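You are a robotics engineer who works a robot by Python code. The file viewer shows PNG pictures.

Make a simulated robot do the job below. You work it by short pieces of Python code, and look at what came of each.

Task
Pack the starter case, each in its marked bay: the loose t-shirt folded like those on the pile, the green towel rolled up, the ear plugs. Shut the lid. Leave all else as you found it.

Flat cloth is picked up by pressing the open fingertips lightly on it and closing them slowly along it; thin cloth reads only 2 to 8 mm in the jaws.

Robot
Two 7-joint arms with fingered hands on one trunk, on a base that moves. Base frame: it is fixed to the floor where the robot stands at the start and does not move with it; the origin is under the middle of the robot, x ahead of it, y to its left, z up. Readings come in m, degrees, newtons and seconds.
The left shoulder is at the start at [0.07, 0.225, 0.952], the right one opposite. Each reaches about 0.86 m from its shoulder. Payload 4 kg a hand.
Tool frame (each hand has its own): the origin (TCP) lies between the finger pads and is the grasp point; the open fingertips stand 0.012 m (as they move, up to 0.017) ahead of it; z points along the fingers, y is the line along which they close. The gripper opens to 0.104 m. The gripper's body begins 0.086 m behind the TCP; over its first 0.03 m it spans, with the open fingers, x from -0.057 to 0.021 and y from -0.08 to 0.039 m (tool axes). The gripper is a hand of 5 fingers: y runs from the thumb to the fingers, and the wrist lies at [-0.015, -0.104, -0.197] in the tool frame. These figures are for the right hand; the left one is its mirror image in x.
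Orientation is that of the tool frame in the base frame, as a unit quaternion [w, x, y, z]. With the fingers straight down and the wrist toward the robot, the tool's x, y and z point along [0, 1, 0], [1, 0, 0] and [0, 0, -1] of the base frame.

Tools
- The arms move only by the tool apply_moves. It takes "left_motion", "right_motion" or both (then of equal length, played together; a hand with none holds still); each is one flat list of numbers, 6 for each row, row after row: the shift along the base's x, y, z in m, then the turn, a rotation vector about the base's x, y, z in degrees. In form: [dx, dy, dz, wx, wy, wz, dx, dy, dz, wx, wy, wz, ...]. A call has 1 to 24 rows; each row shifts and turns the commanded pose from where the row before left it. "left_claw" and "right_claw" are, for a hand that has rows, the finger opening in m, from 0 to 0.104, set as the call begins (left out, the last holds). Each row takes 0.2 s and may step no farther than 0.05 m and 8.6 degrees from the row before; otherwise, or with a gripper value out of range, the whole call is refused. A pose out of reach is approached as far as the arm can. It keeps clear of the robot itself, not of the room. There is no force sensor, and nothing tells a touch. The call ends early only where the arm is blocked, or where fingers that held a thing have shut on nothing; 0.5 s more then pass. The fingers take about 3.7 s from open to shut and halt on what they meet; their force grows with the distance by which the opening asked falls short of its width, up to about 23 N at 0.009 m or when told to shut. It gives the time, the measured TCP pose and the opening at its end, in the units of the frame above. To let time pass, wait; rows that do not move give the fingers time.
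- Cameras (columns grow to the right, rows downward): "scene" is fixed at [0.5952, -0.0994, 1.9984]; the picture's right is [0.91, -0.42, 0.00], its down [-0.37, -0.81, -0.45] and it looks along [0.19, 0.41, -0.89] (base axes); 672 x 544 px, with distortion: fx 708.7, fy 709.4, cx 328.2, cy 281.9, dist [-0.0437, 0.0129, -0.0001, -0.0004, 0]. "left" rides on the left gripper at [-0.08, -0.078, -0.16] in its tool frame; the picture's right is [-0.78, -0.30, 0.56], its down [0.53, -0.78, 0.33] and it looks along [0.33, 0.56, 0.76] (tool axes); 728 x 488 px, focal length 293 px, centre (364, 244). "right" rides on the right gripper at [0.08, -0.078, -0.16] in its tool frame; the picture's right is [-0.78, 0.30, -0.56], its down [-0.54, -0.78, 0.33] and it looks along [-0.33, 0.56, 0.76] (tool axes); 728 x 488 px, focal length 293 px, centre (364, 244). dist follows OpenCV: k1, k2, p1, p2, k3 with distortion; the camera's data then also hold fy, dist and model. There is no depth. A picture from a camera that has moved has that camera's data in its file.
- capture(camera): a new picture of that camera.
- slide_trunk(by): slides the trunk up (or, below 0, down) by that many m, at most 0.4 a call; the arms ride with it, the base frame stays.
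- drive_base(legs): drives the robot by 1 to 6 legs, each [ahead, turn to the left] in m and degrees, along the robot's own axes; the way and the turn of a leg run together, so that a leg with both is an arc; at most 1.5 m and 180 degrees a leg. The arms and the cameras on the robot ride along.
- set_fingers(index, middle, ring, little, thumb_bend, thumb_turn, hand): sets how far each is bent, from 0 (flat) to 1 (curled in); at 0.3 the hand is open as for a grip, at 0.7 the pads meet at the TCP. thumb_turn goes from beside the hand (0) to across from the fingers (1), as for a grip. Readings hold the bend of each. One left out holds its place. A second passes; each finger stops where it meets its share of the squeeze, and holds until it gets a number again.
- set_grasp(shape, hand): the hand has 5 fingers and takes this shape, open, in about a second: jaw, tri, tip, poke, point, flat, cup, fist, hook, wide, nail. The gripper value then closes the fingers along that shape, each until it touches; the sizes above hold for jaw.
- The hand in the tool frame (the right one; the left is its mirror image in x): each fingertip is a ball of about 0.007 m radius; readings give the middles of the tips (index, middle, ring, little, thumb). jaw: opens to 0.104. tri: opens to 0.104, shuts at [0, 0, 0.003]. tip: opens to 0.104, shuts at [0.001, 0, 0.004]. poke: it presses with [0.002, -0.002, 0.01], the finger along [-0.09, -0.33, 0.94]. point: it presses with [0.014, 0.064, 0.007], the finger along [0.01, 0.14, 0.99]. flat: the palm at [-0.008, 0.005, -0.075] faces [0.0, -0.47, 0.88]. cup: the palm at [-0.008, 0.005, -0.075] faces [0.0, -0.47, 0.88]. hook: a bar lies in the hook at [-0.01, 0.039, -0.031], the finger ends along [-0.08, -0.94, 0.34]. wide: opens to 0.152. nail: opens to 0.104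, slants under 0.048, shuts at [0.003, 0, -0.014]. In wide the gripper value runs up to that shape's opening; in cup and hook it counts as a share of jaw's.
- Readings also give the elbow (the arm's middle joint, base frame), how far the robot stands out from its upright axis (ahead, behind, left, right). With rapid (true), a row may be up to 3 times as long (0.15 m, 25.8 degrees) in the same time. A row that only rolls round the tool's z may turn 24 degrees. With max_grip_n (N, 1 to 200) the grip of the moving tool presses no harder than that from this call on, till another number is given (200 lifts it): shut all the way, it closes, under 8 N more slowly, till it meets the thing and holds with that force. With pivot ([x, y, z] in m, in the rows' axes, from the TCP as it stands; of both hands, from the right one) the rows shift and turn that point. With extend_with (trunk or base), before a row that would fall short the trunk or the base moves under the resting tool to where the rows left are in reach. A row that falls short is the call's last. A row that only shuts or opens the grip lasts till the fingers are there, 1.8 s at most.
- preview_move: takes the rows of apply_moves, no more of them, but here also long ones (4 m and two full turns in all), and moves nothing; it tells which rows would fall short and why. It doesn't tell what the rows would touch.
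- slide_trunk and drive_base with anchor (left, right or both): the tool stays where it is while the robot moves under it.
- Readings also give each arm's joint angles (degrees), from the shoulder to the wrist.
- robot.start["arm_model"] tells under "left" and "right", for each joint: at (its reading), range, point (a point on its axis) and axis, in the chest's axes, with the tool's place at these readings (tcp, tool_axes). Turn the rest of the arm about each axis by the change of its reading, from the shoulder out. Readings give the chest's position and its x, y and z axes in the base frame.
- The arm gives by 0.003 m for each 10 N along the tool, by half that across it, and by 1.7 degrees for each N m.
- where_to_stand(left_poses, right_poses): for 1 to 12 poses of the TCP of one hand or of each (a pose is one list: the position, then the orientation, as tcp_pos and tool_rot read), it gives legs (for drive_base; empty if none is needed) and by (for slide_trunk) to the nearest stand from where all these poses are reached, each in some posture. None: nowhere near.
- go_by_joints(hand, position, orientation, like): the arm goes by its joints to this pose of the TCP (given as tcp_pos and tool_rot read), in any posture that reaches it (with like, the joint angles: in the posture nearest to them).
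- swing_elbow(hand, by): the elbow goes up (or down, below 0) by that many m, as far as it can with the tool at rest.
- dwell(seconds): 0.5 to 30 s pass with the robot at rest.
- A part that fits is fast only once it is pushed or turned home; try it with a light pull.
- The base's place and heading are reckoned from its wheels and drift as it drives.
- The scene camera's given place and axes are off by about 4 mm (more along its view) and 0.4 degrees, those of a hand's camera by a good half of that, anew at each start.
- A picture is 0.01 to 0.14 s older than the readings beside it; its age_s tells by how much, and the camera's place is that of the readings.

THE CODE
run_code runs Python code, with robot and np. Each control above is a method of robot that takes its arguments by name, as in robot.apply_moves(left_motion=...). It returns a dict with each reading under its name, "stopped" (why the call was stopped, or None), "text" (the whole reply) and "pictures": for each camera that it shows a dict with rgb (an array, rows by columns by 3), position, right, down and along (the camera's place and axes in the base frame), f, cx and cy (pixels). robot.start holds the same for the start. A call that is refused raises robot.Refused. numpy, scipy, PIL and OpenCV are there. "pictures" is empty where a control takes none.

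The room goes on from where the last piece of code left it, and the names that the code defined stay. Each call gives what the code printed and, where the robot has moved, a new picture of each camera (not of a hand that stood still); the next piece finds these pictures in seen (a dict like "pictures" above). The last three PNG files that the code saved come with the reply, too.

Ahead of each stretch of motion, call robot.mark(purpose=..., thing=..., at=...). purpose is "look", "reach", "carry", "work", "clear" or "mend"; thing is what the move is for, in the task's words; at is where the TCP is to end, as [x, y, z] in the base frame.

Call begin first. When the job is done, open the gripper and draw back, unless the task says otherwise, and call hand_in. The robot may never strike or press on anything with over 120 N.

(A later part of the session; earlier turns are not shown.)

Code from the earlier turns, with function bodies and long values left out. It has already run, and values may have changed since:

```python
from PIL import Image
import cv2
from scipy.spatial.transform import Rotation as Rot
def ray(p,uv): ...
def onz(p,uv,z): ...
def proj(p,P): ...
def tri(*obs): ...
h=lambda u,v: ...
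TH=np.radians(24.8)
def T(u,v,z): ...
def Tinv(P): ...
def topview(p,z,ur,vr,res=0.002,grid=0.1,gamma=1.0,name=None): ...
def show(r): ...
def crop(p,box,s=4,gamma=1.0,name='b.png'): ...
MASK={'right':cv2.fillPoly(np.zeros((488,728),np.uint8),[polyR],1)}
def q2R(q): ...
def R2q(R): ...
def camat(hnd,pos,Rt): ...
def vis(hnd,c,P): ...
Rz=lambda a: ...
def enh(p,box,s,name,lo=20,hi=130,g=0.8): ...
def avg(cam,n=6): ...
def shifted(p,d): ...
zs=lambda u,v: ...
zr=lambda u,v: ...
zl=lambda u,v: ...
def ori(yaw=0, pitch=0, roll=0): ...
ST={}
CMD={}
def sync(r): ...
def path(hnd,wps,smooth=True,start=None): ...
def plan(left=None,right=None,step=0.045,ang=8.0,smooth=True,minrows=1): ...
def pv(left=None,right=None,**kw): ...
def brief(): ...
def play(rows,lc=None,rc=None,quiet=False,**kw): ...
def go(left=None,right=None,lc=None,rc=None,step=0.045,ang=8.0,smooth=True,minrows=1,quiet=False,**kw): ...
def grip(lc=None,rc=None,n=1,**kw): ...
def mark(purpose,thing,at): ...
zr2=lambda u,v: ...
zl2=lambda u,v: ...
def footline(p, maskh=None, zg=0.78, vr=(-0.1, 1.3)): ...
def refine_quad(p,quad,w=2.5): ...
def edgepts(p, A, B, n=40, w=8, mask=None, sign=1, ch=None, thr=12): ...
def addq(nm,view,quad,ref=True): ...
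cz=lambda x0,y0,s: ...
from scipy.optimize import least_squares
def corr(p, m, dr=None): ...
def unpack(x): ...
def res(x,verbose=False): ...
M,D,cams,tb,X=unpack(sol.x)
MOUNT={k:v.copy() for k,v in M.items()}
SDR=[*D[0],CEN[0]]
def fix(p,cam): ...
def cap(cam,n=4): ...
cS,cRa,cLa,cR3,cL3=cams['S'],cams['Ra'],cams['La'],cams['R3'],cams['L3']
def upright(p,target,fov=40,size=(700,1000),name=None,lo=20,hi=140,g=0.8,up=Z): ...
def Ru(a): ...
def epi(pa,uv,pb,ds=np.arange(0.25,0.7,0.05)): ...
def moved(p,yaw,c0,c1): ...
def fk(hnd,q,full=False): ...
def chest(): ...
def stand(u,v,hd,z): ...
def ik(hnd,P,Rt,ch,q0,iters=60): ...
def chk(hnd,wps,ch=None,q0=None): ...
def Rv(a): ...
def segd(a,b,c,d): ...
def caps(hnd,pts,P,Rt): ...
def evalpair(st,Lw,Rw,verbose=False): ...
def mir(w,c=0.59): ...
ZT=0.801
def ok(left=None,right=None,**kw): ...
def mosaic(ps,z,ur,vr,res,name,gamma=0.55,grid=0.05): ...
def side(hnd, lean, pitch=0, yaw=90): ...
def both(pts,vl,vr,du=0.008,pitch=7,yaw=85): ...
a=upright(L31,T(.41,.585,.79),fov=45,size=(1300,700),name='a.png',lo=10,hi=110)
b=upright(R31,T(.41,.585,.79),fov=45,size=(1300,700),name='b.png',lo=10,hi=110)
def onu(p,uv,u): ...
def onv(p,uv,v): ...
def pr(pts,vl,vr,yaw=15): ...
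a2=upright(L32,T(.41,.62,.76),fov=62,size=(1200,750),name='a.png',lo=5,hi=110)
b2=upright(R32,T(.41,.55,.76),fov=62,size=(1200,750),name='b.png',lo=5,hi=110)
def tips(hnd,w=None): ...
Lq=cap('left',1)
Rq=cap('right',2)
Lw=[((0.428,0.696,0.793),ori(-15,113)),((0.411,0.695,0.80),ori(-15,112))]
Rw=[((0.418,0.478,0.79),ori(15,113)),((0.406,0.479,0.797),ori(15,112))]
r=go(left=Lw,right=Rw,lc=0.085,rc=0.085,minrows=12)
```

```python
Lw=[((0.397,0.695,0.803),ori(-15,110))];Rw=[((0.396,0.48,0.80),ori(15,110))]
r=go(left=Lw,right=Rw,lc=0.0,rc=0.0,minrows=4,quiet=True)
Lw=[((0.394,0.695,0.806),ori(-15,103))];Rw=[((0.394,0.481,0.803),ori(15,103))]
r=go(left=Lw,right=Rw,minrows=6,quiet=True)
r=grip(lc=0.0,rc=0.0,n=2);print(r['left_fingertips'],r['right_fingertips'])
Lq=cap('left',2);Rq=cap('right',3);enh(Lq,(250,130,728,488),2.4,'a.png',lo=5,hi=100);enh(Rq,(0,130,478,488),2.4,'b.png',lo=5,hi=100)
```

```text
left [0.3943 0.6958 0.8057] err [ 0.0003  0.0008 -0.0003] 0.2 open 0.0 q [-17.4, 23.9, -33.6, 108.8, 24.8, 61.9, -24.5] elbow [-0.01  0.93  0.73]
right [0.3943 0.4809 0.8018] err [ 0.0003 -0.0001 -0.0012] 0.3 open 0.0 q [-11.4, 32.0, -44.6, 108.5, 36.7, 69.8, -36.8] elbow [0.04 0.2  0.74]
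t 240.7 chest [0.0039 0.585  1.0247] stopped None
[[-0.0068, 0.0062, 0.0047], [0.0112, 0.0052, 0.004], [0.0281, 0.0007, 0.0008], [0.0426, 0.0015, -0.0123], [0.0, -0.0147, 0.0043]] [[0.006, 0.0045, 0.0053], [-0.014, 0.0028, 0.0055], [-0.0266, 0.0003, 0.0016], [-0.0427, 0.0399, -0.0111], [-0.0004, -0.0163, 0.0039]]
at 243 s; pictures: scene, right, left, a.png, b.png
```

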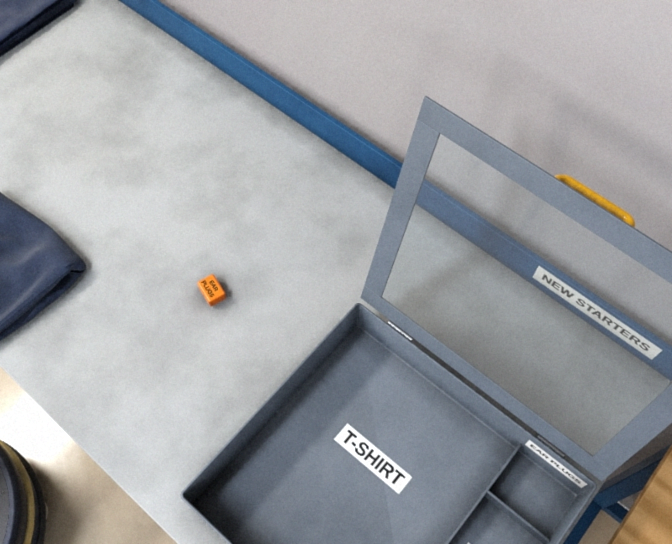

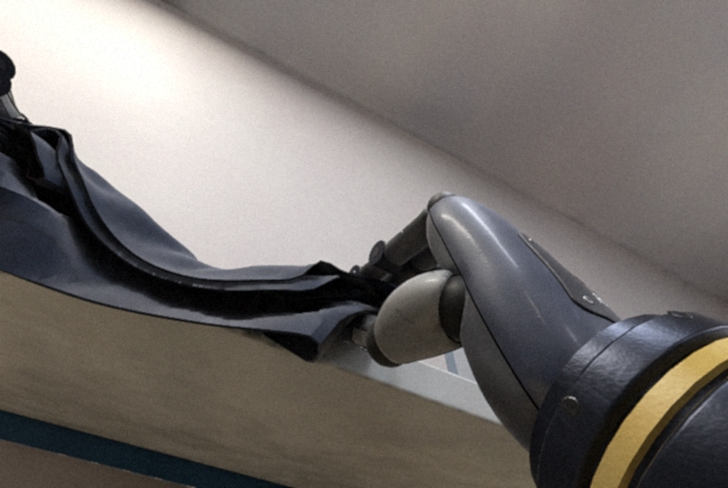

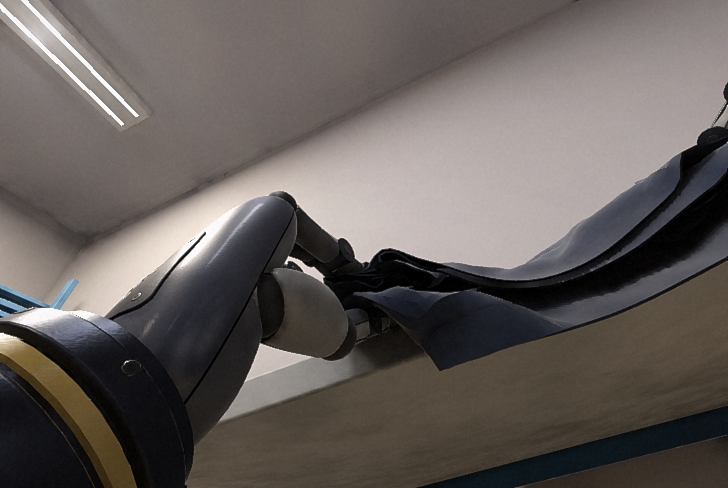

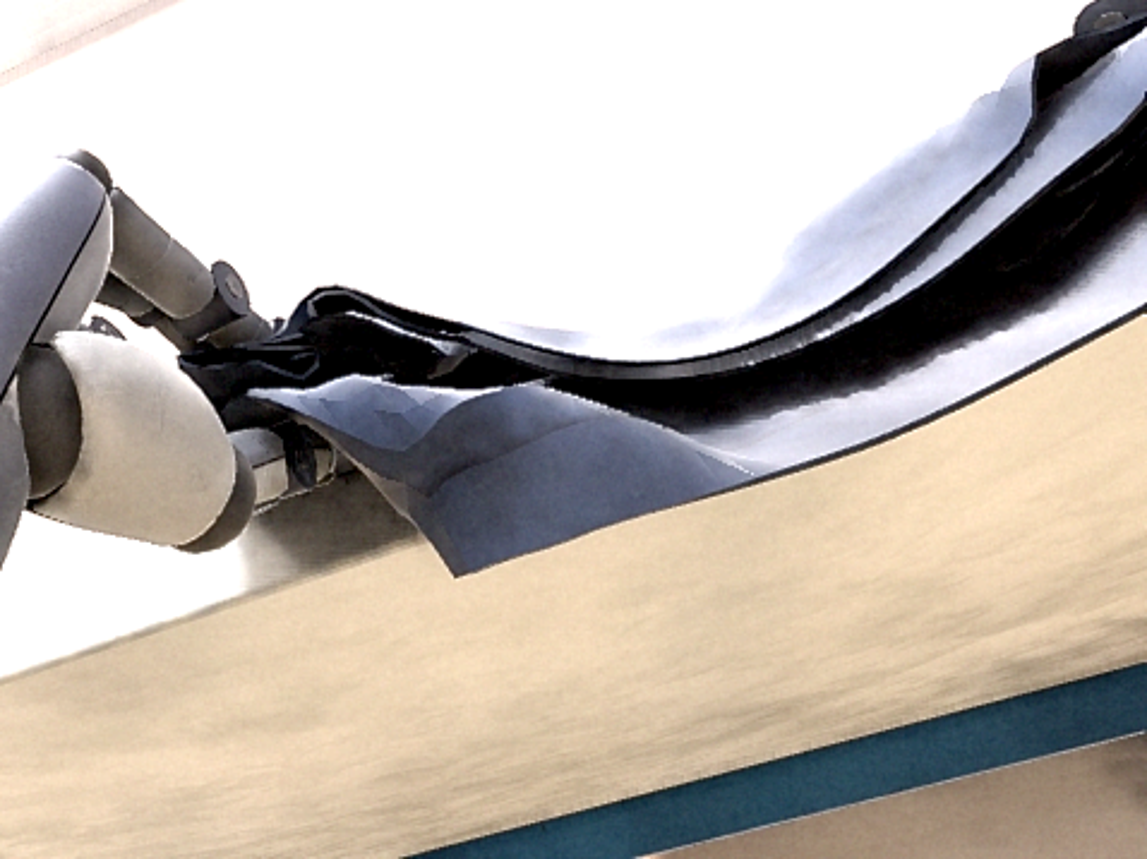

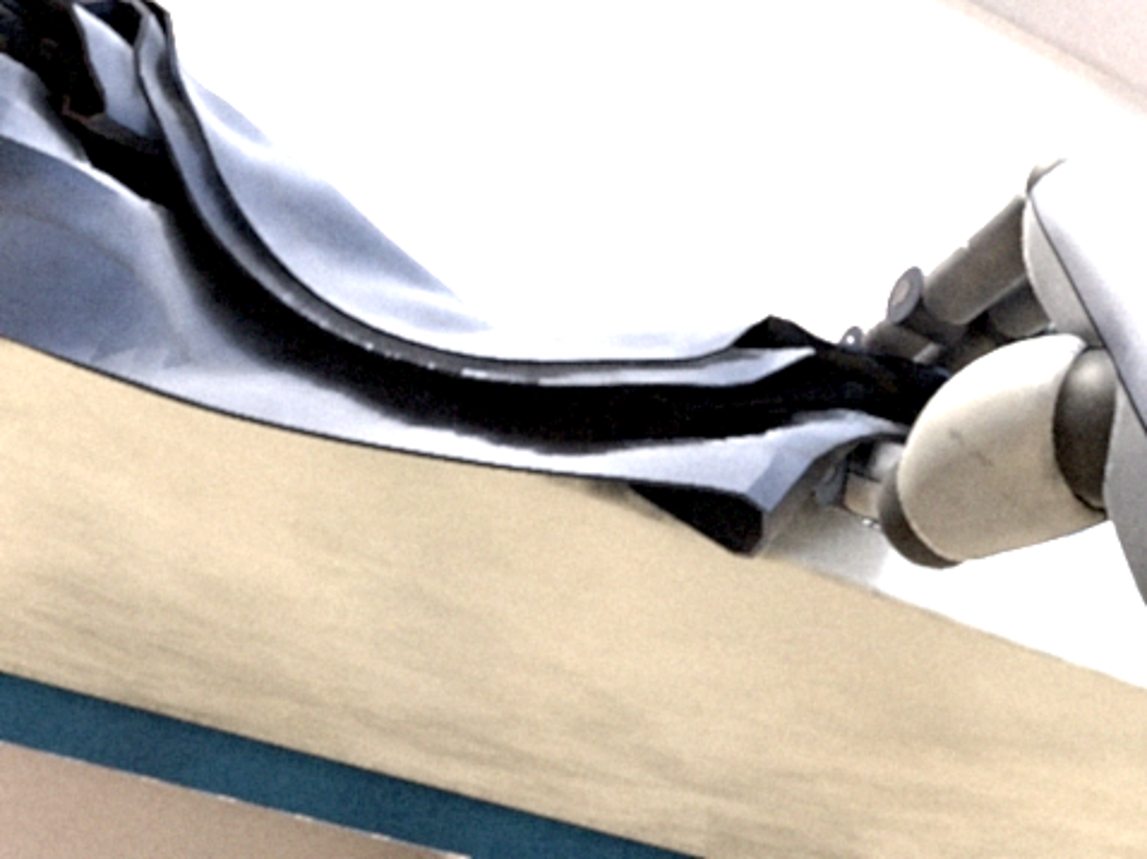

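```python
mark('carry','loose t-shirt',(0.55,0.476,1.25))
Lw,Rw=pr([(0.41,0.84,92),(0.47,0.90,68)],0.699,0.477)
Lw2,Rw2=pr([(0.55,0.97,35)],0.70,0.476)
g=ok(left=Lw+Lw2,right=Rw+Rw2);print(g)
if g[0]:
    r=go(left=Lw,right=Rw,step=0.03,quiet=True)
    r=robot.slide_trunk(by=0.28);sync(r)
    Lw2,Rw2=pr([(0.55,1.25,35)],0.70,0.476)
    r=go(left=Lw2,right=Rw2,step=0.03);print(r['left_fingertips'],r['right_fingertips'])
```

```text
(False, 'left hand would fall short: row 6 (row 6: joint 4 at its end (1 is at the shoulder); short by 0.008 m and 3.0 degrees; another posture of the arm reaches the last pose; w | right hand would fall short: row 5, 6, 7, 8, 9 (row 5: joint 4 at its end (1 is at the shoulder); short by 0.007 m and 2.0 degrees; another posture of the arm reaches the')
at 243 s; pictures: scene
```

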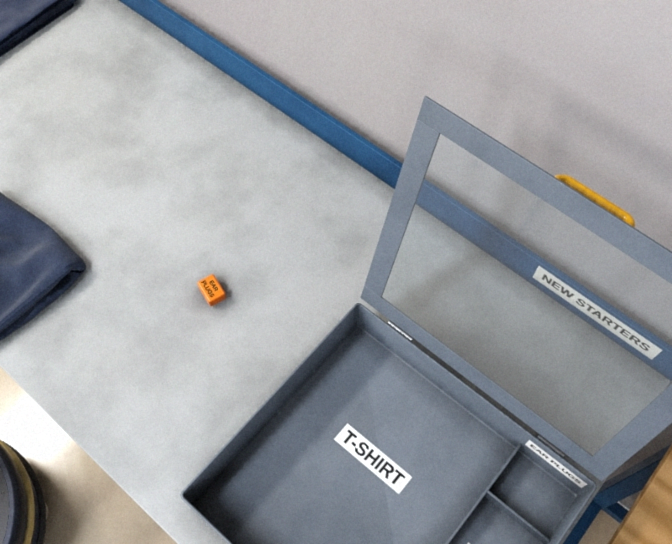

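```python
Lw,Rw=pr([(0.43,0.84,95)],0.698,0.478)
Lw2,Rw2=pr([(0.55,0.88,72),(0.62,0.94,35)],0.70,0.476)
g=ok(left=Lw+Lw2,right=Rw+Rw2);print(g)
if g[0]:
    r=go(left=Lw,right=Rw,step=0.02,quiet=True)
    r=robot.slide_trunk(by=0.30);sync(r)
    Lw2,Rw2=pr([(0.55,1.18,72),(0.62,1.24,35)],0.70,0.476)
    r=go(left=Lw2,right=Rw2,step=0.03);print(r['left_fingertips'],r['right_fingertips'])
```

```text
(True, 'ok 9')
left [0.6207 0.7002 1.2405] err [0.0007 0.0002 0.0005] 0.4 open 0.0 q [40.8, 13.0, -19.7, 117.4, 15.2, -78.6, 15.8] elbow [0.29 0.88 1.09]
right [0.62   0.4761 1.2402] err [-0.      0.0001  0.0002] 0.3 open 0.0 q [39.2, 14.3, -17.5, 119.6, 14.8, -79.9, 16.2] elbow [0.3  0.29 1.09]
t 255.5 chest [0.0039 0.5851 1.3244] stopped None
[[-0.0058, 0.0057, 0.0056], [0.0098, 0.0037, 0.0039], [0.0281, 0.0007, 0.0008], [0.0426, 0.0015, -0.0123], [-0.0013, -0.015, 0.0039]] [[0.0074, 0.0024, 0.0037], [-0.0131, 0.0015, 0.0039], [-0.0271, -0.0006, 0.0002], [-0.0427, 0.0399, -0.0111], [0.0009, -0.0163, 0.0044]]
at 256 s; pictures: scene, right, left
```

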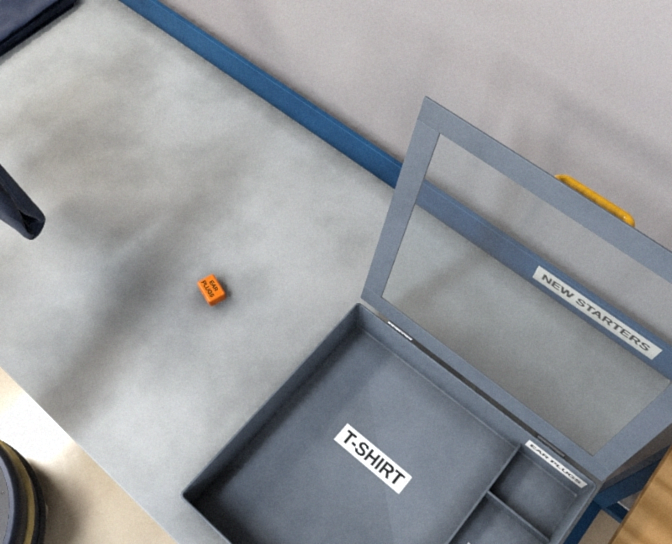

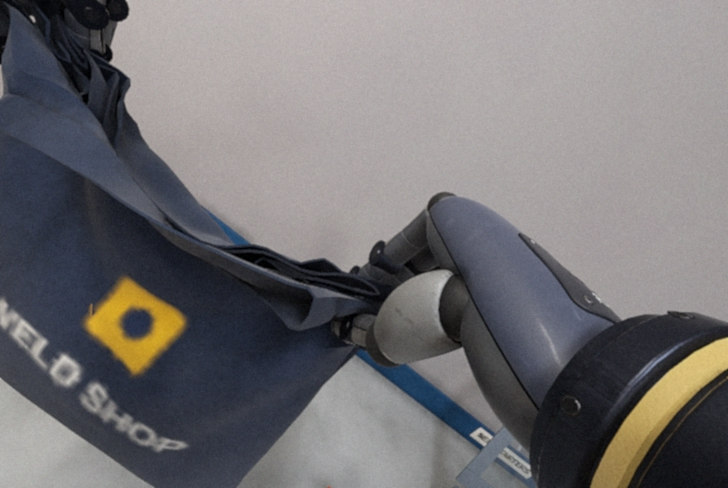

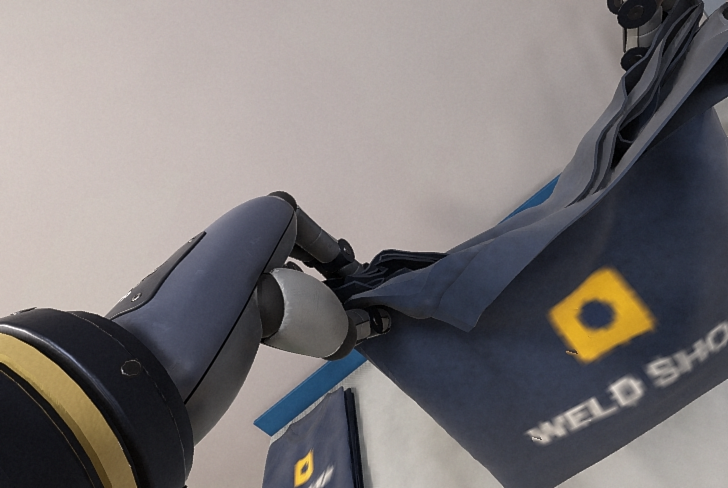

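```python
cL0,cR0=cams['L0'],cams['R0']
for nm,obs in[('rim FL',[(cS,h(365,990)),(cL0,h(1285,616))]),('rim BL',[(cS,h(718,605)),(cL0,h(837,380)),(cR0,h(138,18))]),('rim BR',[(cS,h(1200,962)),(cL0,h(1096,19)),(cR0,h(664,243))]),('div T',[(cS,h(977,984)),(cL0,h(1130,163)),(cR0,h(547,308))]),('div back',[(cS,h(1036,886)),(cL0,h(1040,157)),(cR0,h(547,252))]),('div2 right',[(cL0,h(1200,70)),(cR0,h(637,338))])]:
    X,e=tri(*obs);print(nm,Tinv(X),e)
print('rim FR',Tinv(onz(cR0,h(663,585),0.881)),'floor BL',Tinv(onz(cR0,h(163,110),0.803)),'floor FL',Tinv(onz(cS,h(385,1000),0.803)))
mark('carry','loose t-shirt',(0.76,-0.31,1.24))
hd=ST['robot x, y, heading'][2]-np.degrees(TH);b0=Tinv([*ST['robot x, y, heading'][:2],0]);print(hd,b0)
tg=np.array([0.13,-0.198]);d=tg-b0[:2];ang=np.degrees(np.arctan2(d[1],d[0]))
r=robot.drive_base(legs=[[0,float(ang-hd)],[float(np.linalg.norm(d)),0],[0,float(-ang)]]);sync(r);brief();print(r['robot x, y, heading'])
```

```text
rim FL [ 0.4923 -0.0242  0.8804] [0.0013, 0.0013]
rim BL [ 0.9183 -0.0224  0.8863] [0.0007, 0.0006, 0.0007]
rim BR [ 0.9277 -0.5006  0.8847] [0.0019, 0.0021, 0.002]
div T [ 0.8177 -0.3805  0.8292] [0.001, 0.0005, 0.0006]
div back [ 0.9161 -0.3762  0.8193] [0.0056, 0.0054, 0.0077]
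div2 right [ 0.8165 -0.4932  0.8308] [0.0001, 0.0001]
rim FR [ 0.4954 -0.5017  0.881 ] floor BL [ 0.9129 -0.027   0.803 ] floor FL [ 0.4984 -0.0214  0.803 ]
1.3000000000000007 [0.0037 0.5852 0.    ]
left [ 0.7439 -0.1005  1.24  ] err [0. 0. 0.] 0.0 open 0.0 q [40.7, 13.1, -19.7, 117.5, 15.3, -78.6, 15.7] elbow [0.42 0.1  1.09]
right [ 0.7369 -0.3235  1.2393] err [0. 0. 0.] 0.0 open 0.0 q [39.1, 14.3, -17.5, 119.5, 14.8, -79.6, 16.2] elbow [ 0.41 -0.5   1.09]
t 267.5 chest [ 0.1245 -0.1941  1.3244] stopped None
[0.1933, -0.1215, 24.4]
at 268 s; pictures: scene, right, left
```

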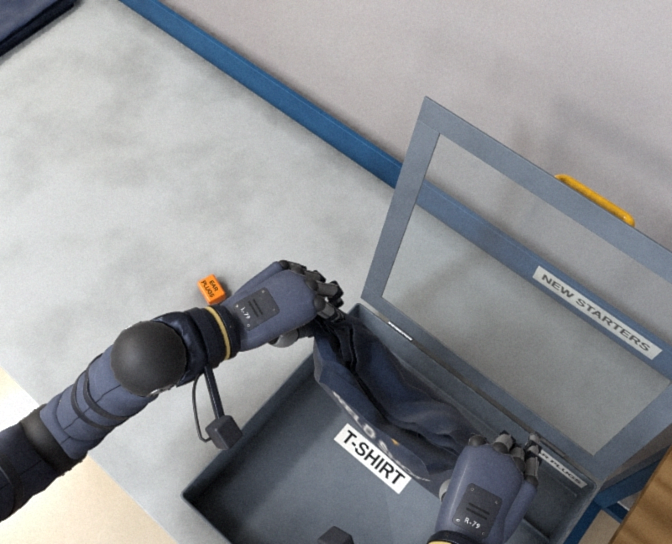

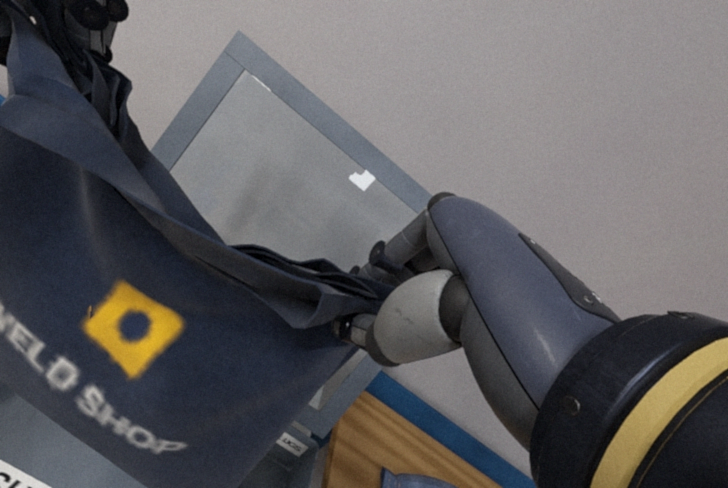

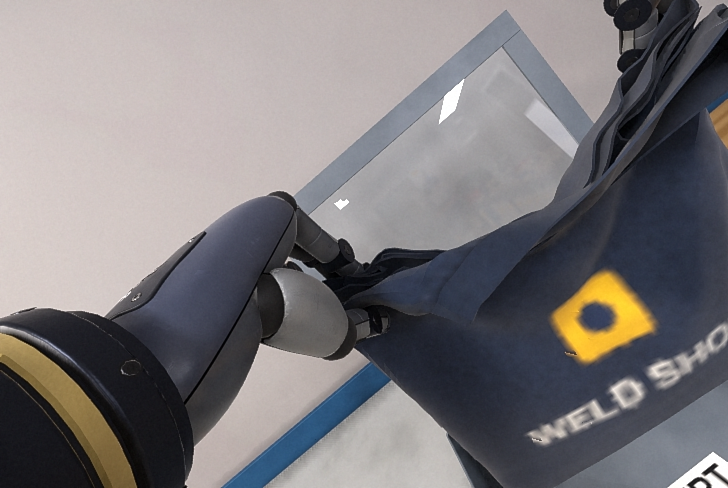

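```python
DRF=[np.eye(3),np.zeros(3)]   # odometry -> my calibrated frame
def conv(r):
    Rd,td=DRF;o={k:v for k,v in r.items() if k!='pictures'}
    for k in('left_tcp_pos','right_tcp_pos','left_elbow','right_elbow','chest position'):
        if k in o: o[k]=Rd@np.array(r[k],float)+td
    for k in('left_tool_rot','right_tool_rot'):
        if k in o: o[k]=R2q(Rd@q2R(r[k]))
    if 'chest axes' in o: o['chest axes']=(Rd@np.array(r['chest axes']).T).T
    k='robot x, y, heading'
    if k in o:
        p=Rd@np.array([*r[k][:2],0])+td;o[k]=[p[0],p[1],r[k][2]+np.degrees(np.arctan2(Rd[1,0],Rd[0,0]))]
    return o
RAW=dict(r)
def upd(r):
    RAW.update({k:v for k,v in r.items() if k!='pictures'});ST.update(conv(r))
def sync(r):
    upd(r)
    for hnd in('left','right'): CMD[hnd]=(np.array(ST[hnd+'_tcp_pos'],float),q2R(ST[hnd+'_tool_rot']))
def xf(p,Rd,td):
    q=dict(p);q['position']=Rd@p['position']+td
    for k in('right','down','along'): q[k]=Rd@p[k]
    return q
def fix(p,cam): return corr(p,MOUNT[cam],SDR) if cam=='scene' else xf(corr(p,MOUNT[cam]),*DRF)
def flat(v): return [float(x) for x in np.hstack([v[:,:3]@DRF[0],v[:,3:]@DRF[0]]).ravel()]
def play(rows,lc=None,rc=None,quiet=False,**kw):
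    N=len(next(iter(rows.values())));k=int(np.ceil(N/24));cuts=np.linspace(0,N,k+1).round().astype(int)
    for a,b in zip(cuts[:-1],cuts[1:]):
        args={h_+'_motion':flat(v[a:b]) for h_,v in rows.items()}
        if a==0:
            if lc is not None: args['left_claw']=lc
            if rc is not None: args['right_claw']=rc
        r=robot.apply_moves(**args,**kw);upd(r)
        for h_,v in rows.items():
            p,Rm=CMD[h_]
            for row in v[a:b]: p=p+row[:3];Rm=Rot.from_rotvec(np.radians(row[3:])).as_matrix()@Rm
            CMD[h_]=(p,Rm)
        if r['stopped']:
            brief();print(r['text'][-600:]);sync(r);raise RuntimeError('stopped: '+str(r['stopped']))
    if not quiet: brief()
    return r
def ok(left=None,right=None,**kw):
    rows=plan(left,right,**kw);N=len(next(iter(rows.values())))
    if N>24:
        kw=dict(kw);f=N/23.;kw['step']=kw.get('step',0.045)*f;kw['ang']=kw.get('ang',8.)*f;rows=plan(left,right,**kw)
    t=robot.preview_move(**{k+'_motion':flat(v) for k,v in rows.items()})['text']
    good='every row is in reach' in t
    return good,('ok %d'%N if good else ' | '.join(l[:200] for l in t.split('\n') if 'short' in l))
def mark(purpose,thing,at): robot.mark(purpose=purpose,thing=thing,at=[round(float(x),3) for x in DRF[0].T@(T(*at)-DRF[1])])
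def redrift(pts,lines=(),prior=(.03,.03,.04)):
    # pts: (cam, uv, table xyz); lines: (cam, uv, A, B) with A,B table xyz
    c=np.array(ST['chest position'])*[1,1,0]
    def mk(x): Rr=Rot.from_rotvec([0,0,x[2]]).as_matrix();return Rr,c-Rr@c+T(x[0],x[1],0)
    def f(x):
        Rr,t=mk(x);r=[]
        for p,uv,X in pts: r+=list(proj(xf(p,Rr,t),T(*X))[0]-uv)
        for p,uv,A,B in lines:
            o,d=ray(xf(p,Rr,t),uv);n=np.cross(T(*A)-o,T(*B)-T(*A));r.append(n@d/np.linalg.norm(n)*p['f']/2)
        return np.r_[r,x/np.array(prior)]
    s=least_squares(f,np.zeros(3),loss='soft_l1',x_scale=.01);Rr,t=mk(s.x)
    print('drift',s.x[:2],np.degrees(s.x[2]),'res',f(s.x)[:2*len(pts)].round(1),np.abs(f(s.x)[2*len(pts):-3]).mean() if lines else '')
    for hnd in CMD: CMD[hnd]=(Rr@CMD[hnd][0]+t,Rr@CMD[hnd][1])
    DRF[0],DRF[1]=Rr@DRF[0],Rr@DRF[1]+t;ST.update(conv(RAW))
    return Rr,t
L33=cap('left',2);R33=cap('right',3);S33=cap('scene',2)
LIDL=(1.0323,-0.0198,1.3085)
print('lid TR',Tinv(tri((cL0,h(478,47)),(cS,h(852,191)))[0]),proj(R33,T(*LIDL)),proj(L33,T(1.04,-0.499,1.3085)))
crop(R33,(215,15,275,85),12,name='a.png');crop(L33,(480,0,540,60),12,name='b.png');crop(S33,(290,255,600,544),3.5,gamma=0.6,name='c.png')
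print(proj(S33,[T(*t) for t in tips('left')]),proj(S33,[T(*t) for t in tips('right')]))
```

```text
lid TR [ 1.0326 -0.0197  1.3086] [[247.3726  35.7107]] [[509.2795   5.6748]]
[[332.0151 317.6245]
 [323.9838 308.1761]
 [311.8052 298.229 ]
 [300.1671 287.298 ]
 [317.258  325.5213]] [[470.969  440.0686]
 [488.1176 449.5087]
 [499.9994 458.1926]
 [529.7783 435.5125]
 [469.4586 457.814 ]]
at 268 s; pictures: a.png, b.png, c.png
```

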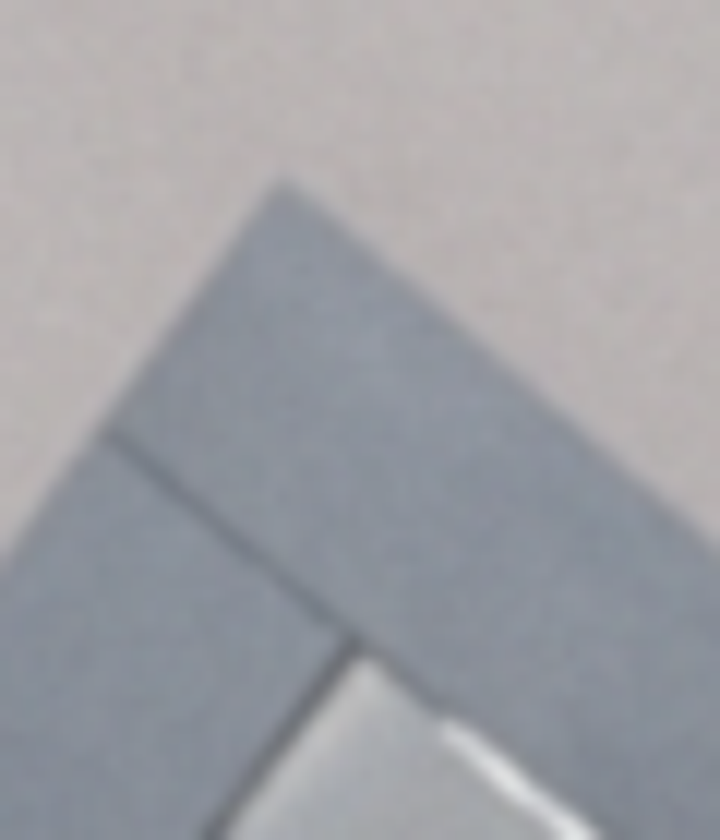

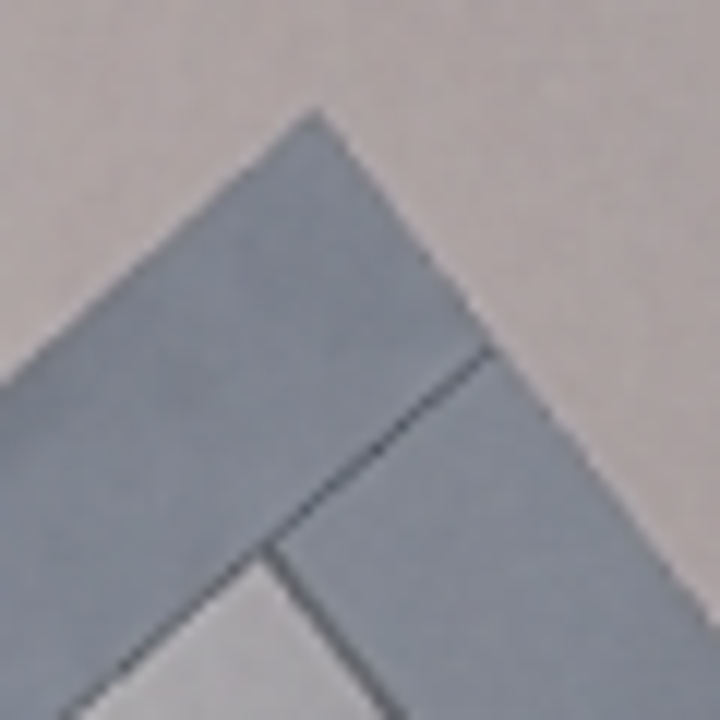

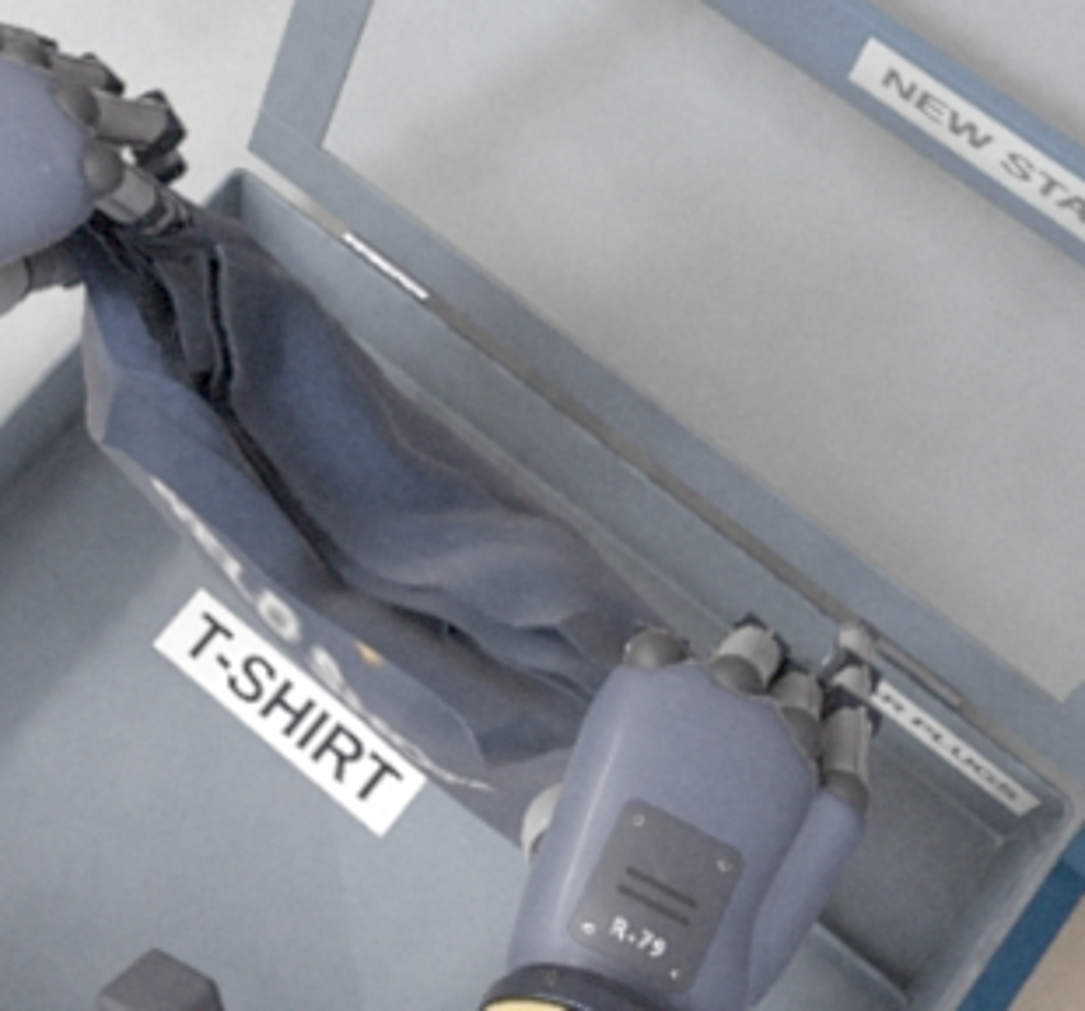

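```python
lines=[]
for p,cam,vr in((L33,'left',(0.1,0.7)),(R33,'right',(-0.95,-0.62))):
    if cam=='left':
        e=edgepts(p,T(1.192,vr[0],ZT),T(1.192,vr[1],ZT),w=7,mask=cv2.dilate(MASK[cam],np.ones((35,35),np.uint8)),thr=25);print(len(e))
        lines+=[(p,q,(1.192,0,ZT),(1.191,1,ZT)) for q in e]
Rr,t=redrift([(R33,(238.2,29.0),LIDL),(L33,(505.8,8.3),(1.0355,-0.498,1.3085))],lines)
L33=xf(L33,Rr,t);R33=xf(R33,Rr,t);brief()
print(proj(S33,[T(*t_) for t_ in tips('left')]))
va=upright(L33,T(.74,-.2,1.08),fov=70,size=(900,900),name='a.png')
vb=upright(R33,T(.74,-.2,1.08),fov=70,size=(900,900),name='b.png')
```

```text
18
drift [0.0063 0.0058] -0.9619879375539657 res [ 0.4 -0.5  0.3  0.4] 0.020908420378060025
left [ 0.7517 -0.1051  1.24  ] err [0. 0. 0.] 0.0 open 0.0 q [40.7, 13.1, -19.7, 117.5, 15.3, -78.6, 15.7] elbow [0.43 0.1  1.09]
right [ 0.7409 -0.328   1.2393] err [0. 0. 0.] 0.0 open 0.0 q [39.1, 14.3, -17.5, 119.5, 14.8, -79.6, 16.2] elbow [ 0.41 -0.5   1.09]
t 267.5 chest [ 0.1308 -0.1883  1.3244] stopped None
[[339.1928 316.015 ]
 [331.6803 305.9985]
 [319.4753 296.0782]
 [308.4735 284.5675]
 [324.2929 322.8182]]
at 268 s; pictures: a.png, b.png
```

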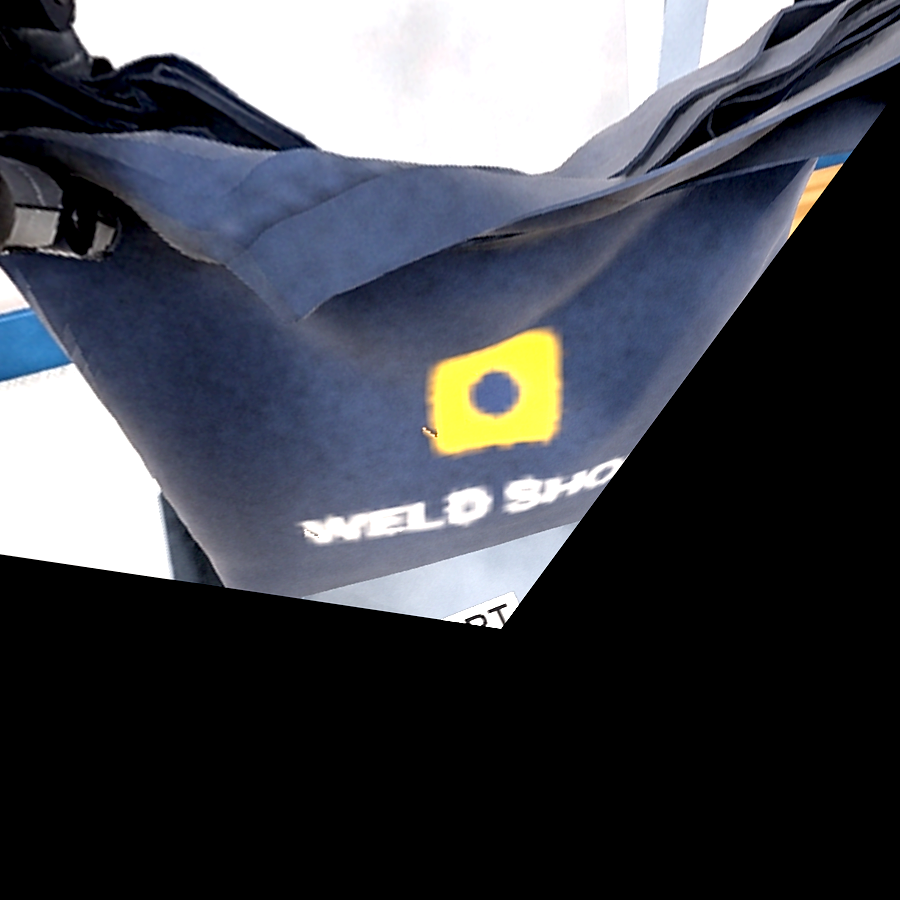

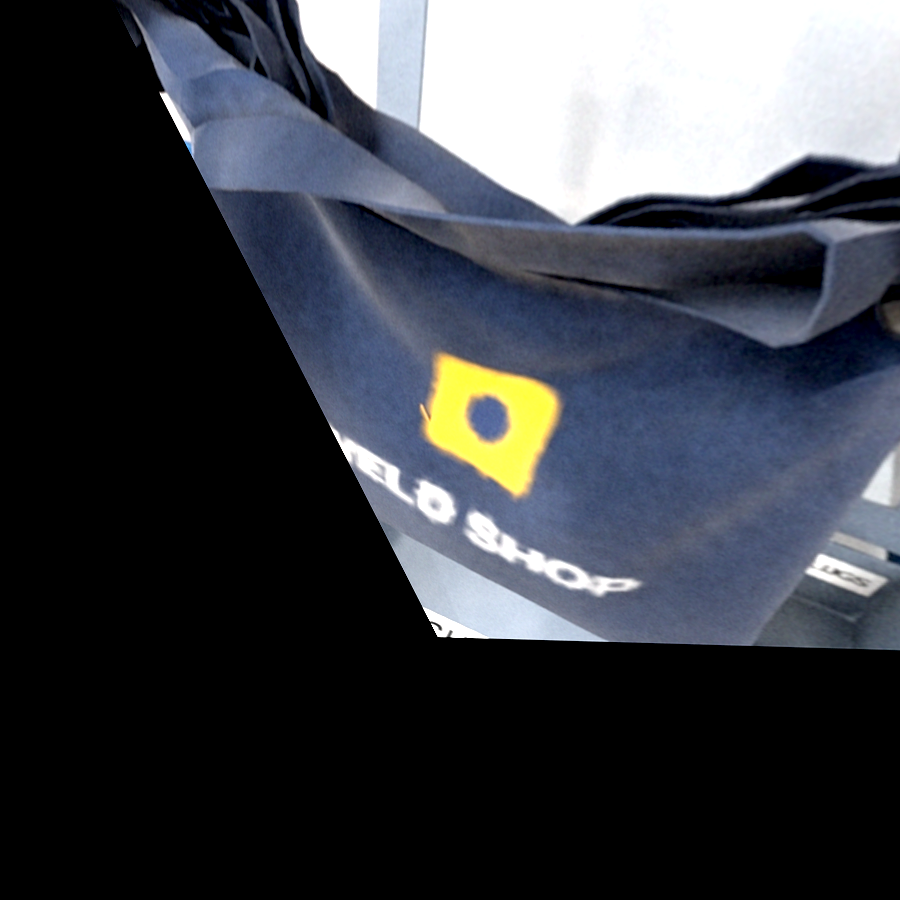

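```python
print(brief())
print(CMD)
print(ST.keys())
```

```text
left [ 0.7517 -0.1051  1.24  ] err [0. 0. 0.] 0.0 open 0.0 q [40.7, 13.1, -19.7, 117.5, 15.3, -78.6, 15.7] elbow [0.43 0.1  1.09]
right [ 0.7409 -0.328   1.2393] err [0. 0. 0.] 0.0 open 0.0 q [39.1, 14.3, -17.5, 119.5, 14.8, -79.6, 16.2] elbow [ 0.41 -0.5   1.09]
t 267.5 chest [ 0.1308 -0.1883  1.3244] stopped None
None
{'left': (array([0.7265, 0.2199, 1.24  ]), array([[-0.1149,  0.8149,  0.5681],
       [ 0.9934,  0.0917,  0.0694],
       [ 0.0045,  0.5723, -0.8201]])), 'right': (array([0.8101, 0.013 , 1.2393]), array([[-0.6053,  0.6533,  0.4548],
       [ 0.796 ,  0.4946,  0.3489],
       [ 0.0029,  0.5732, -0.8194]]))}
dict_keys(['stopped', 'text', 'time', 'left_tcp_pos', 'left_tool_rot', 'left_opening', 'left_shape', 'left_bend', 'left_fingertips', 'left_joint angles', 'left_elbow', 'right_tcp_pos', 'right_tool_rot', 'right_opening', 'right_shape', 'right_bend', 'right_fingertips', 'right_joint angles', 'right_elbow', 'trunk travel left (down, up)', 'robot x, y, heading', 'stands out', 'chest position', 'chest axes', "left joints allow a turn about the tool's z of", "right joints allow a turn about the tool's z of", 'right hand out of reach, approached as far as the arm can', 'left hand out of reach, approached as far as the arm can'])
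at 268 s; pictures: none, as the robot has not moved
```

```python
ps=cap('scene',6);pl_=cap('left',4);pr_=cap('right',4)
Image.fromarray(ps['rgb']).resize((1344,1088),Image.BICUBIC).save('s.png')
Image.fromarray(pl_['rgb']).resize((1456,976),Image.BICUBIC).save('l.png')
Image.fromarray(pr_['rgb']).resize((1456,976),Image.BICUBIC).save('r.png')
print(tips('left'),tips('right'))
print(ST['trunk travel left (down, up)'],ST['robot x, y, heading'],ST['stands out'])
```

```text
[[ 0.757 -0.113  1.239]
 [ 0.761 -0.098  1.239]
 [ 0.761 -0.079  1.24 ]
 [ 0.76  -0.063  1.251]
 [ 0.743 -0.102  1.227]] [[ 0.743 -0.32   1.238]
 [ 0.747 -0.34   1.237]
 [ 0.746 -0.355  1.239]
 [ 0.776 -0.364  1.271]
 [ 0.73  -0.329  1.226]]
[-0.819, 0.121] [np.float64(0.19662644115527522), np.float64(-0.11357025560913614), np.float64(23.43801206244603)] [0.66, 0.27, 0.36, 0.36]
at 268 s; pictures: s.png, l.png, r.png
```

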